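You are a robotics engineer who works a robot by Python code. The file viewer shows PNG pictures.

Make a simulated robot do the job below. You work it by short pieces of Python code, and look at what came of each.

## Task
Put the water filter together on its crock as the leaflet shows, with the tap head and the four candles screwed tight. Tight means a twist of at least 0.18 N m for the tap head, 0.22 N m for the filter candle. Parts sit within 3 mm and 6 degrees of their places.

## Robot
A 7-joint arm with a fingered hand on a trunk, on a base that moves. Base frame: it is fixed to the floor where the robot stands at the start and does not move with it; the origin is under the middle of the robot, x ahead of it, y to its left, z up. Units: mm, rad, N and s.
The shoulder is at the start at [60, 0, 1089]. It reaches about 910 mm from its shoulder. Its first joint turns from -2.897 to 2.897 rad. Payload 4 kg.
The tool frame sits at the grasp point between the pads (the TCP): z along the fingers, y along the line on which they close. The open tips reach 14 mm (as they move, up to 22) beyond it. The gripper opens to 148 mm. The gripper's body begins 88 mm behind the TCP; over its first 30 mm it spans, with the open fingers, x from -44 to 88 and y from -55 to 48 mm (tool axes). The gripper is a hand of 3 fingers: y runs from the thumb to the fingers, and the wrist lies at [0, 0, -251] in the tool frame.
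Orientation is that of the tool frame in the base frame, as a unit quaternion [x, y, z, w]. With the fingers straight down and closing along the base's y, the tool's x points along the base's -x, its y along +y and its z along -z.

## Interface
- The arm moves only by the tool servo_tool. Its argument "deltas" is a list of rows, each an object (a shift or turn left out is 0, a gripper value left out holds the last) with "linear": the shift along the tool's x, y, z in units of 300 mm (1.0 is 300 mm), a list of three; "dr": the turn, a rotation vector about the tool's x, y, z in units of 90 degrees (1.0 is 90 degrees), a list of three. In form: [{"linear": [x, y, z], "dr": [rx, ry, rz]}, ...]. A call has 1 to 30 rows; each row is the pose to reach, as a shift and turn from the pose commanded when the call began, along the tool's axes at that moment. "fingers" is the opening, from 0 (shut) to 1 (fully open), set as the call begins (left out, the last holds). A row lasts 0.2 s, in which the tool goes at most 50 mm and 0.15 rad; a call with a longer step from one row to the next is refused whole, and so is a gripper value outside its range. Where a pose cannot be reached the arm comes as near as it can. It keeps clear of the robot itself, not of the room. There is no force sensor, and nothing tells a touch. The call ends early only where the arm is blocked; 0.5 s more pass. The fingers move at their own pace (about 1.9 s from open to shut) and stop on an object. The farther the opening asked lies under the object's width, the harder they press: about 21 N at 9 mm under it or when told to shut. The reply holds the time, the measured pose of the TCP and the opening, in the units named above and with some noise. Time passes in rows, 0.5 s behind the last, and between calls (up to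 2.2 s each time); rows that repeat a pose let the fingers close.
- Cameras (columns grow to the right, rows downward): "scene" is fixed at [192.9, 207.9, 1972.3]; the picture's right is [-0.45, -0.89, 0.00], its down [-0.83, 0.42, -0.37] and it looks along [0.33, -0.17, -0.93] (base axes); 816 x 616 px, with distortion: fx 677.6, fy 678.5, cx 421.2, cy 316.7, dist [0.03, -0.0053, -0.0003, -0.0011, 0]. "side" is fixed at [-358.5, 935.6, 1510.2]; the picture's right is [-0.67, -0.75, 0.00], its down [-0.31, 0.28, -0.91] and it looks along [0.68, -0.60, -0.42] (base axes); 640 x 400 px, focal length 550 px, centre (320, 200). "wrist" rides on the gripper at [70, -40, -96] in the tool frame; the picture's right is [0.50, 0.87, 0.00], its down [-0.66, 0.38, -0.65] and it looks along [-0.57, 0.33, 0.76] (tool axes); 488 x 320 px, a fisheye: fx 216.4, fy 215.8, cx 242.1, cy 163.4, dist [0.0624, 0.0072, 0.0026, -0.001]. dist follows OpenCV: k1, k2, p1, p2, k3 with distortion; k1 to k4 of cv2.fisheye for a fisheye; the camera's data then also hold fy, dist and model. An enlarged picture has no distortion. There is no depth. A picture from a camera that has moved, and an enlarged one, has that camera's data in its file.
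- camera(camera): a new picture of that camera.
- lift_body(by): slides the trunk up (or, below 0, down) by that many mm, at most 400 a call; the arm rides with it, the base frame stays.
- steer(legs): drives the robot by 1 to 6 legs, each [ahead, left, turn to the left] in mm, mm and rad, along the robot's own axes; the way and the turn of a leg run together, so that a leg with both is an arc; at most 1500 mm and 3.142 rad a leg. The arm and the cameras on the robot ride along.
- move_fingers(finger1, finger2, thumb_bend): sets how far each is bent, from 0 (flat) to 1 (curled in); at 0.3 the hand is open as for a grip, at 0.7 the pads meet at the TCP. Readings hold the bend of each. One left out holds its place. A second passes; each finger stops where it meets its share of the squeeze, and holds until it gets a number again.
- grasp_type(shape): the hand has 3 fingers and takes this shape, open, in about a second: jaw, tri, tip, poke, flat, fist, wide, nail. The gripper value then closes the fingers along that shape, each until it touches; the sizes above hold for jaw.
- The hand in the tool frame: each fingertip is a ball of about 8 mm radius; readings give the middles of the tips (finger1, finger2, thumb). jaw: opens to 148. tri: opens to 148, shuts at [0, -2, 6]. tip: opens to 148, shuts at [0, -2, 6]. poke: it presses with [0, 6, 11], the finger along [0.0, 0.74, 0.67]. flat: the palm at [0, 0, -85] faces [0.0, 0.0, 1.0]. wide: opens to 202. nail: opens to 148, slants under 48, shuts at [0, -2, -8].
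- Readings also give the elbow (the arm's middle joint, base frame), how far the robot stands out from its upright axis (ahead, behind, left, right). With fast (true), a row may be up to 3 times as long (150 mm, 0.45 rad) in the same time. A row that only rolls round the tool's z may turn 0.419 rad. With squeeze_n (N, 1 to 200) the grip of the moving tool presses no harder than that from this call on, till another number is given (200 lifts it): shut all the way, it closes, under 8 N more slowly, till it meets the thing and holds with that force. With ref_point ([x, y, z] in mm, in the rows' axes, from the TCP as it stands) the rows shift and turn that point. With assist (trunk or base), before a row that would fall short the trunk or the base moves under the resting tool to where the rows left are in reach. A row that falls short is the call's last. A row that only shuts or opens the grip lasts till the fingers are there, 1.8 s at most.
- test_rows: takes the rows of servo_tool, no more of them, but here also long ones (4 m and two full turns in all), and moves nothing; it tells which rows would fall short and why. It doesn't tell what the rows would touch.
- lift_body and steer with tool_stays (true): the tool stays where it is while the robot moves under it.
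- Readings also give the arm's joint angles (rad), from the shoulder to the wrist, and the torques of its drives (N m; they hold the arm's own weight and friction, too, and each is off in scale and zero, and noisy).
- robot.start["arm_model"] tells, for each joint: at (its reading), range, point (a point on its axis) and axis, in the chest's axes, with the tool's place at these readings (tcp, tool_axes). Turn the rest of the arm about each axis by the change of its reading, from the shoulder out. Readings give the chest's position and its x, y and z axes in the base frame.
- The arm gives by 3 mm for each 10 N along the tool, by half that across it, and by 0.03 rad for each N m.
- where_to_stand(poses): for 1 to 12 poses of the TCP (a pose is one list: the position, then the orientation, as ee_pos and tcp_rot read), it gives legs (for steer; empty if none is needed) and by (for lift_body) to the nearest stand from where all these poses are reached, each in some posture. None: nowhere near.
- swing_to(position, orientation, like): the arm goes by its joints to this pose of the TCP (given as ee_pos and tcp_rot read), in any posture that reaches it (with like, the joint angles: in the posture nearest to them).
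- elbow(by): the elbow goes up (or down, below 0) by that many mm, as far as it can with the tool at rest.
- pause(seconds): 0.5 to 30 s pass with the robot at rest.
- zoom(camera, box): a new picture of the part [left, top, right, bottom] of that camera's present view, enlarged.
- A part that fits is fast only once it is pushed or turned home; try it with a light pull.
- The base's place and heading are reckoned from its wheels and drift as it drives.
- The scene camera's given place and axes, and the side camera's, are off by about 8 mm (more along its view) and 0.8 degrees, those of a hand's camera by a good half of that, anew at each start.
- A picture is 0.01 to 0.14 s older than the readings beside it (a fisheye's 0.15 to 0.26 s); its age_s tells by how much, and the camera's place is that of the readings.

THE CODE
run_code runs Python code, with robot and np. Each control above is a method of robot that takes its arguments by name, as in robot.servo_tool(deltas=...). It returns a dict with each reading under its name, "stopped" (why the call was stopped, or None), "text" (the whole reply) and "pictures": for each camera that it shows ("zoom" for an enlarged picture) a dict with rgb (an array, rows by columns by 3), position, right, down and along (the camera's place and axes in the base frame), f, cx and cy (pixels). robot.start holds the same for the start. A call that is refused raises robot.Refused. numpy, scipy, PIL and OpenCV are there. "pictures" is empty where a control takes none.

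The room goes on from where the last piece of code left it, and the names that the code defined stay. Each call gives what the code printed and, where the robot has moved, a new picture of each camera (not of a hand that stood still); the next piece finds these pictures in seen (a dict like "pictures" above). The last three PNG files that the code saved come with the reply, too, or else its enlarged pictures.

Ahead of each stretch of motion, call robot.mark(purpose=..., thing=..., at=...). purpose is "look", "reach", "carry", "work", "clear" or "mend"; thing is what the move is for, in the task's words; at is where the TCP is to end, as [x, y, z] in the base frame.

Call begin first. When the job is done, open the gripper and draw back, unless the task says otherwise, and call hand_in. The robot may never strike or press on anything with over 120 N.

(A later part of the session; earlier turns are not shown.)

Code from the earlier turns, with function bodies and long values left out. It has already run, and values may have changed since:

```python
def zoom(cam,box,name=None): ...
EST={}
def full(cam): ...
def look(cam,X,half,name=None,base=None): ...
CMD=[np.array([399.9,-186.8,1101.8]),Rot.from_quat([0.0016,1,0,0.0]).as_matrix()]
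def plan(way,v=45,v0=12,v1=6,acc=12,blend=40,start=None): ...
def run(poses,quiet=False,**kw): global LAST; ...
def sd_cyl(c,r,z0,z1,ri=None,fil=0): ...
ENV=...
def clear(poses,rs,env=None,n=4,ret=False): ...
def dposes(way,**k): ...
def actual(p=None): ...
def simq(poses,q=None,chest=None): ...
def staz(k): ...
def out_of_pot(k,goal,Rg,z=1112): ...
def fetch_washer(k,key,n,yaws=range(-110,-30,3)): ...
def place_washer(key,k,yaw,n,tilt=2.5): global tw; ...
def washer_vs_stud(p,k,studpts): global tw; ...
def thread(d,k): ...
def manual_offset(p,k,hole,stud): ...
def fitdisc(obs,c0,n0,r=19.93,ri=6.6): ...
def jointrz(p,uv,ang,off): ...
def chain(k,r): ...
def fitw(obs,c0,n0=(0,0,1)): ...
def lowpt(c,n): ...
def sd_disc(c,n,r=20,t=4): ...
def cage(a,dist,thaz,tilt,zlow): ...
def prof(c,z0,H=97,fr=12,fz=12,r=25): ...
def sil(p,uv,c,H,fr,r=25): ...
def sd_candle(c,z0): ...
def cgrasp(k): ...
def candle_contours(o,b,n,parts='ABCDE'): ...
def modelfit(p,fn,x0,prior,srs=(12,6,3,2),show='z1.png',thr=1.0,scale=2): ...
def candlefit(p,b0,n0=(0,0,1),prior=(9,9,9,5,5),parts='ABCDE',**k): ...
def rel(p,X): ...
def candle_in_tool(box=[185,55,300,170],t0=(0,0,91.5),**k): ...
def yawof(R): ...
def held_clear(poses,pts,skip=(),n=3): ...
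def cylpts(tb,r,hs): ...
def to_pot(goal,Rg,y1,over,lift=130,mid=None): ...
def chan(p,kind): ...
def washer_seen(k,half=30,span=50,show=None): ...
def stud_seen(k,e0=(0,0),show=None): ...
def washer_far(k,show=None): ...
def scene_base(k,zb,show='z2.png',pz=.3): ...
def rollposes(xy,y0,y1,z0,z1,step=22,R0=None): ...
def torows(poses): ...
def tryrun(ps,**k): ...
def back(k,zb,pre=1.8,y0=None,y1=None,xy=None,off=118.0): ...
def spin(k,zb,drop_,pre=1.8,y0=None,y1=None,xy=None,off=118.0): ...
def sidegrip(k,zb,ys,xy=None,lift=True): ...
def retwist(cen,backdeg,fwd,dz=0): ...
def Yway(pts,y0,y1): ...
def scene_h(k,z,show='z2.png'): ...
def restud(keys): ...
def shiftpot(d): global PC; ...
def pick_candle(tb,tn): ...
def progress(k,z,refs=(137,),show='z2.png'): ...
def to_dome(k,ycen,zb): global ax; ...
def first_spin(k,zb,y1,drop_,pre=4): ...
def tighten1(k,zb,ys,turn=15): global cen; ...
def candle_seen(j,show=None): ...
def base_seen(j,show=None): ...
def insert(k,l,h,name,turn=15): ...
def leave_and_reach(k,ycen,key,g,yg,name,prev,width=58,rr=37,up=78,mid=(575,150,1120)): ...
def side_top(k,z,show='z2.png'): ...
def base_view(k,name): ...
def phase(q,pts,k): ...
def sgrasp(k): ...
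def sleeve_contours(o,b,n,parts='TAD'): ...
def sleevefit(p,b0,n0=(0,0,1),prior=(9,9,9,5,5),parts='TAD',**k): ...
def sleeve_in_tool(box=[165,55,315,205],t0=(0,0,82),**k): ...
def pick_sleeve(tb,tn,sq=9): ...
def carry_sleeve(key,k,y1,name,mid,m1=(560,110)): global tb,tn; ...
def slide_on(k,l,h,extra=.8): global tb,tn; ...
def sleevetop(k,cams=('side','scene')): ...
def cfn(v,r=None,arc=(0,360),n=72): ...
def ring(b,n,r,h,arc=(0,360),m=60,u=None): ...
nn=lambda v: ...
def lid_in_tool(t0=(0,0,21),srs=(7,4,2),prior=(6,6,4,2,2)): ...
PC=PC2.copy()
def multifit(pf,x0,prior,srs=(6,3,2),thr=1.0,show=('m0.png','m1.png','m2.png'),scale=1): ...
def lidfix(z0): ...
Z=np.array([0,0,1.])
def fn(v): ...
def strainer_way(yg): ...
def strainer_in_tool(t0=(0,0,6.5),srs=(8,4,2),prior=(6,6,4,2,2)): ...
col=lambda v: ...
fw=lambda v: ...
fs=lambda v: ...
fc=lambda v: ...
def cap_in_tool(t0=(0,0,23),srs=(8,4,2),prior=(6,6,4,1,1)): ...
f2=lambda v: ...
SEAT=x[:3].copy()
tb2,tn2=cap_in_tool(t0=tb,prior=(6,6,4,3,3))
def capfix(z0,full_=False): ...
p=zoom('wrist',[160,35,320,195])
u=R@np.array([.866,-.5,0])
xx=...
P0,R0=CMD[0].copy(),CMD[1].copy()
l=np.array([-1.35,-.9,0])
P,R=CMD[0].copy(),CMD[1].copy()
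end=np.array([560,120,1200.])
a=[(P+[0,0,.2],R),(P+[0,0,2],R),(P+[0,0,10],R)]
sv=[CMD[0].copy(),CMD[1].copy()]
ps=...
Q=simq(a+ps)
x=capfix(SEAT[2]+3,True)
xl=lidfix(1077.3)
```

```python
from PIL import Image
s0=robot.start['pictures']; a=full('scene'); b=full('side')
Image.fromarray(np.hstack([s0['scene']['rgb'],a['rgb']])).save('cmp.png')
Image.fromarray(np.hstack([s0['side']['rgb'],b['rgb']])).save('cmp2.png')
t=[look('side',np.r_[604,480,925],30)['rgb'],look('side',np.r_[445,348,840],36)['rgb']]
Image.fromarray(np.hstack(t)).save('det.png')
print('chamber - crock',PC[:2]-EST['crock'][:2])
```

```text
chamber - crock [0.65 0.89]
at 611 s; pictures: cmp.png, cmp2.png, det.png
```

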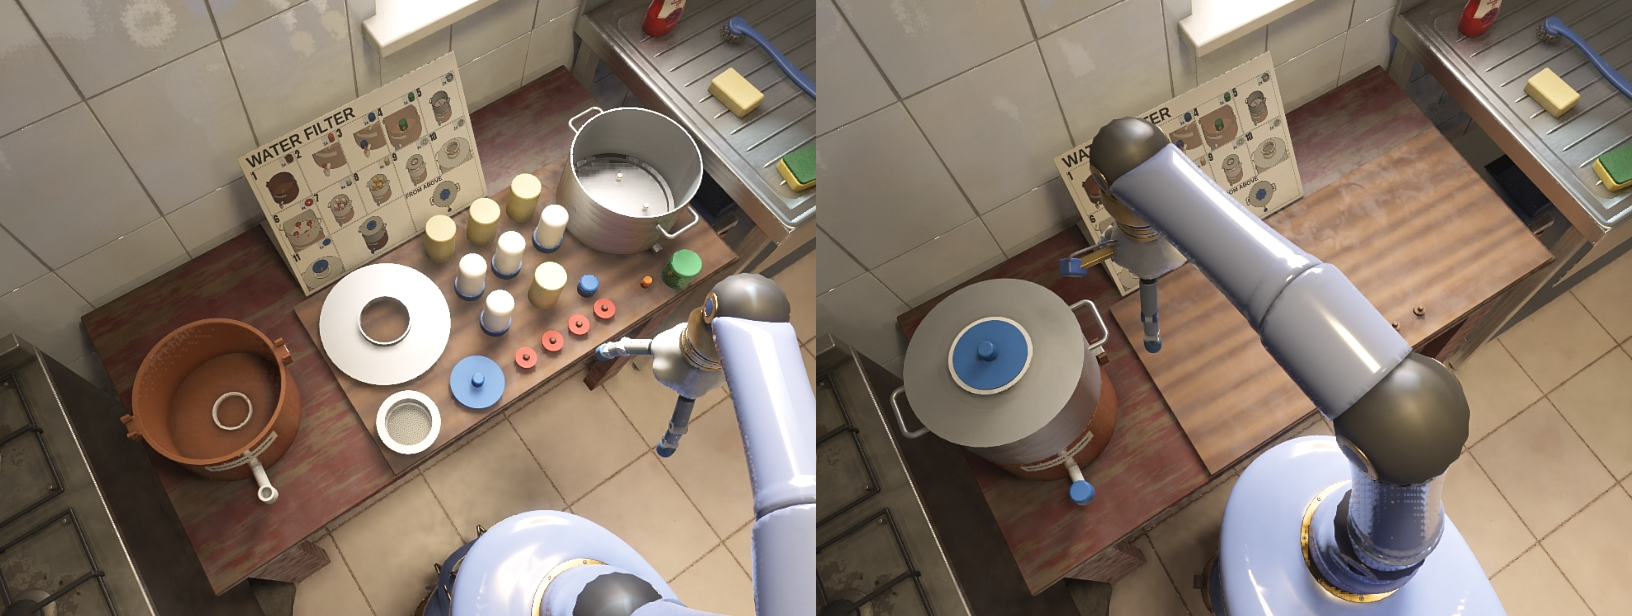

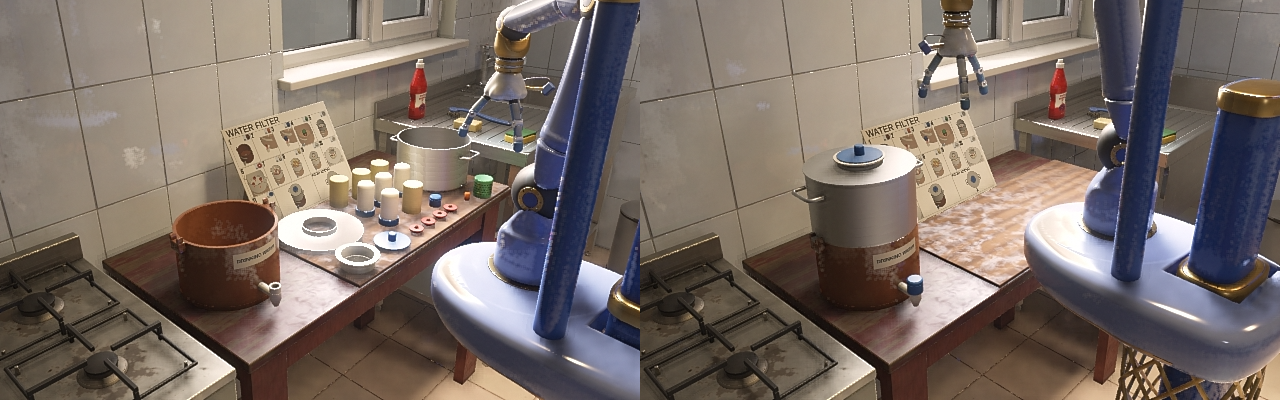

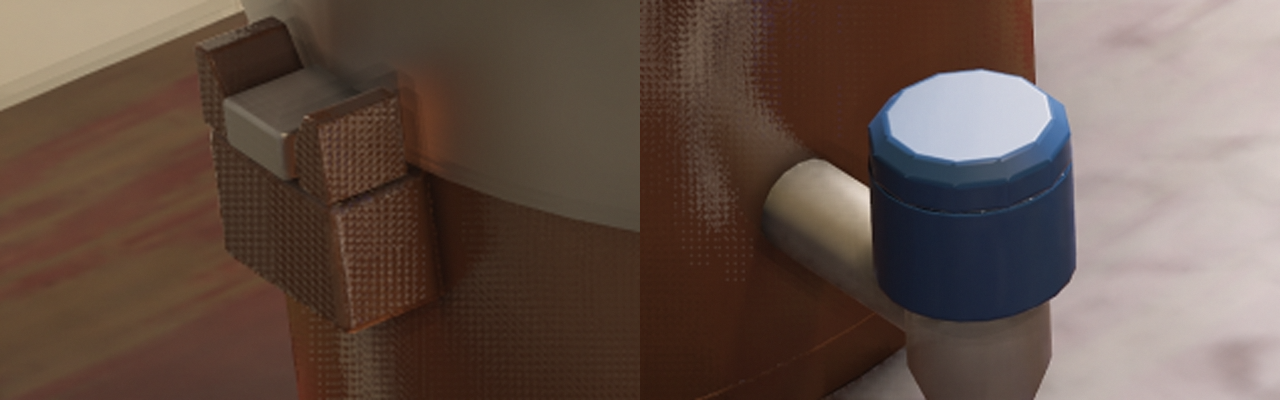

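Request:
hand_in()

```text
Handed in.
```

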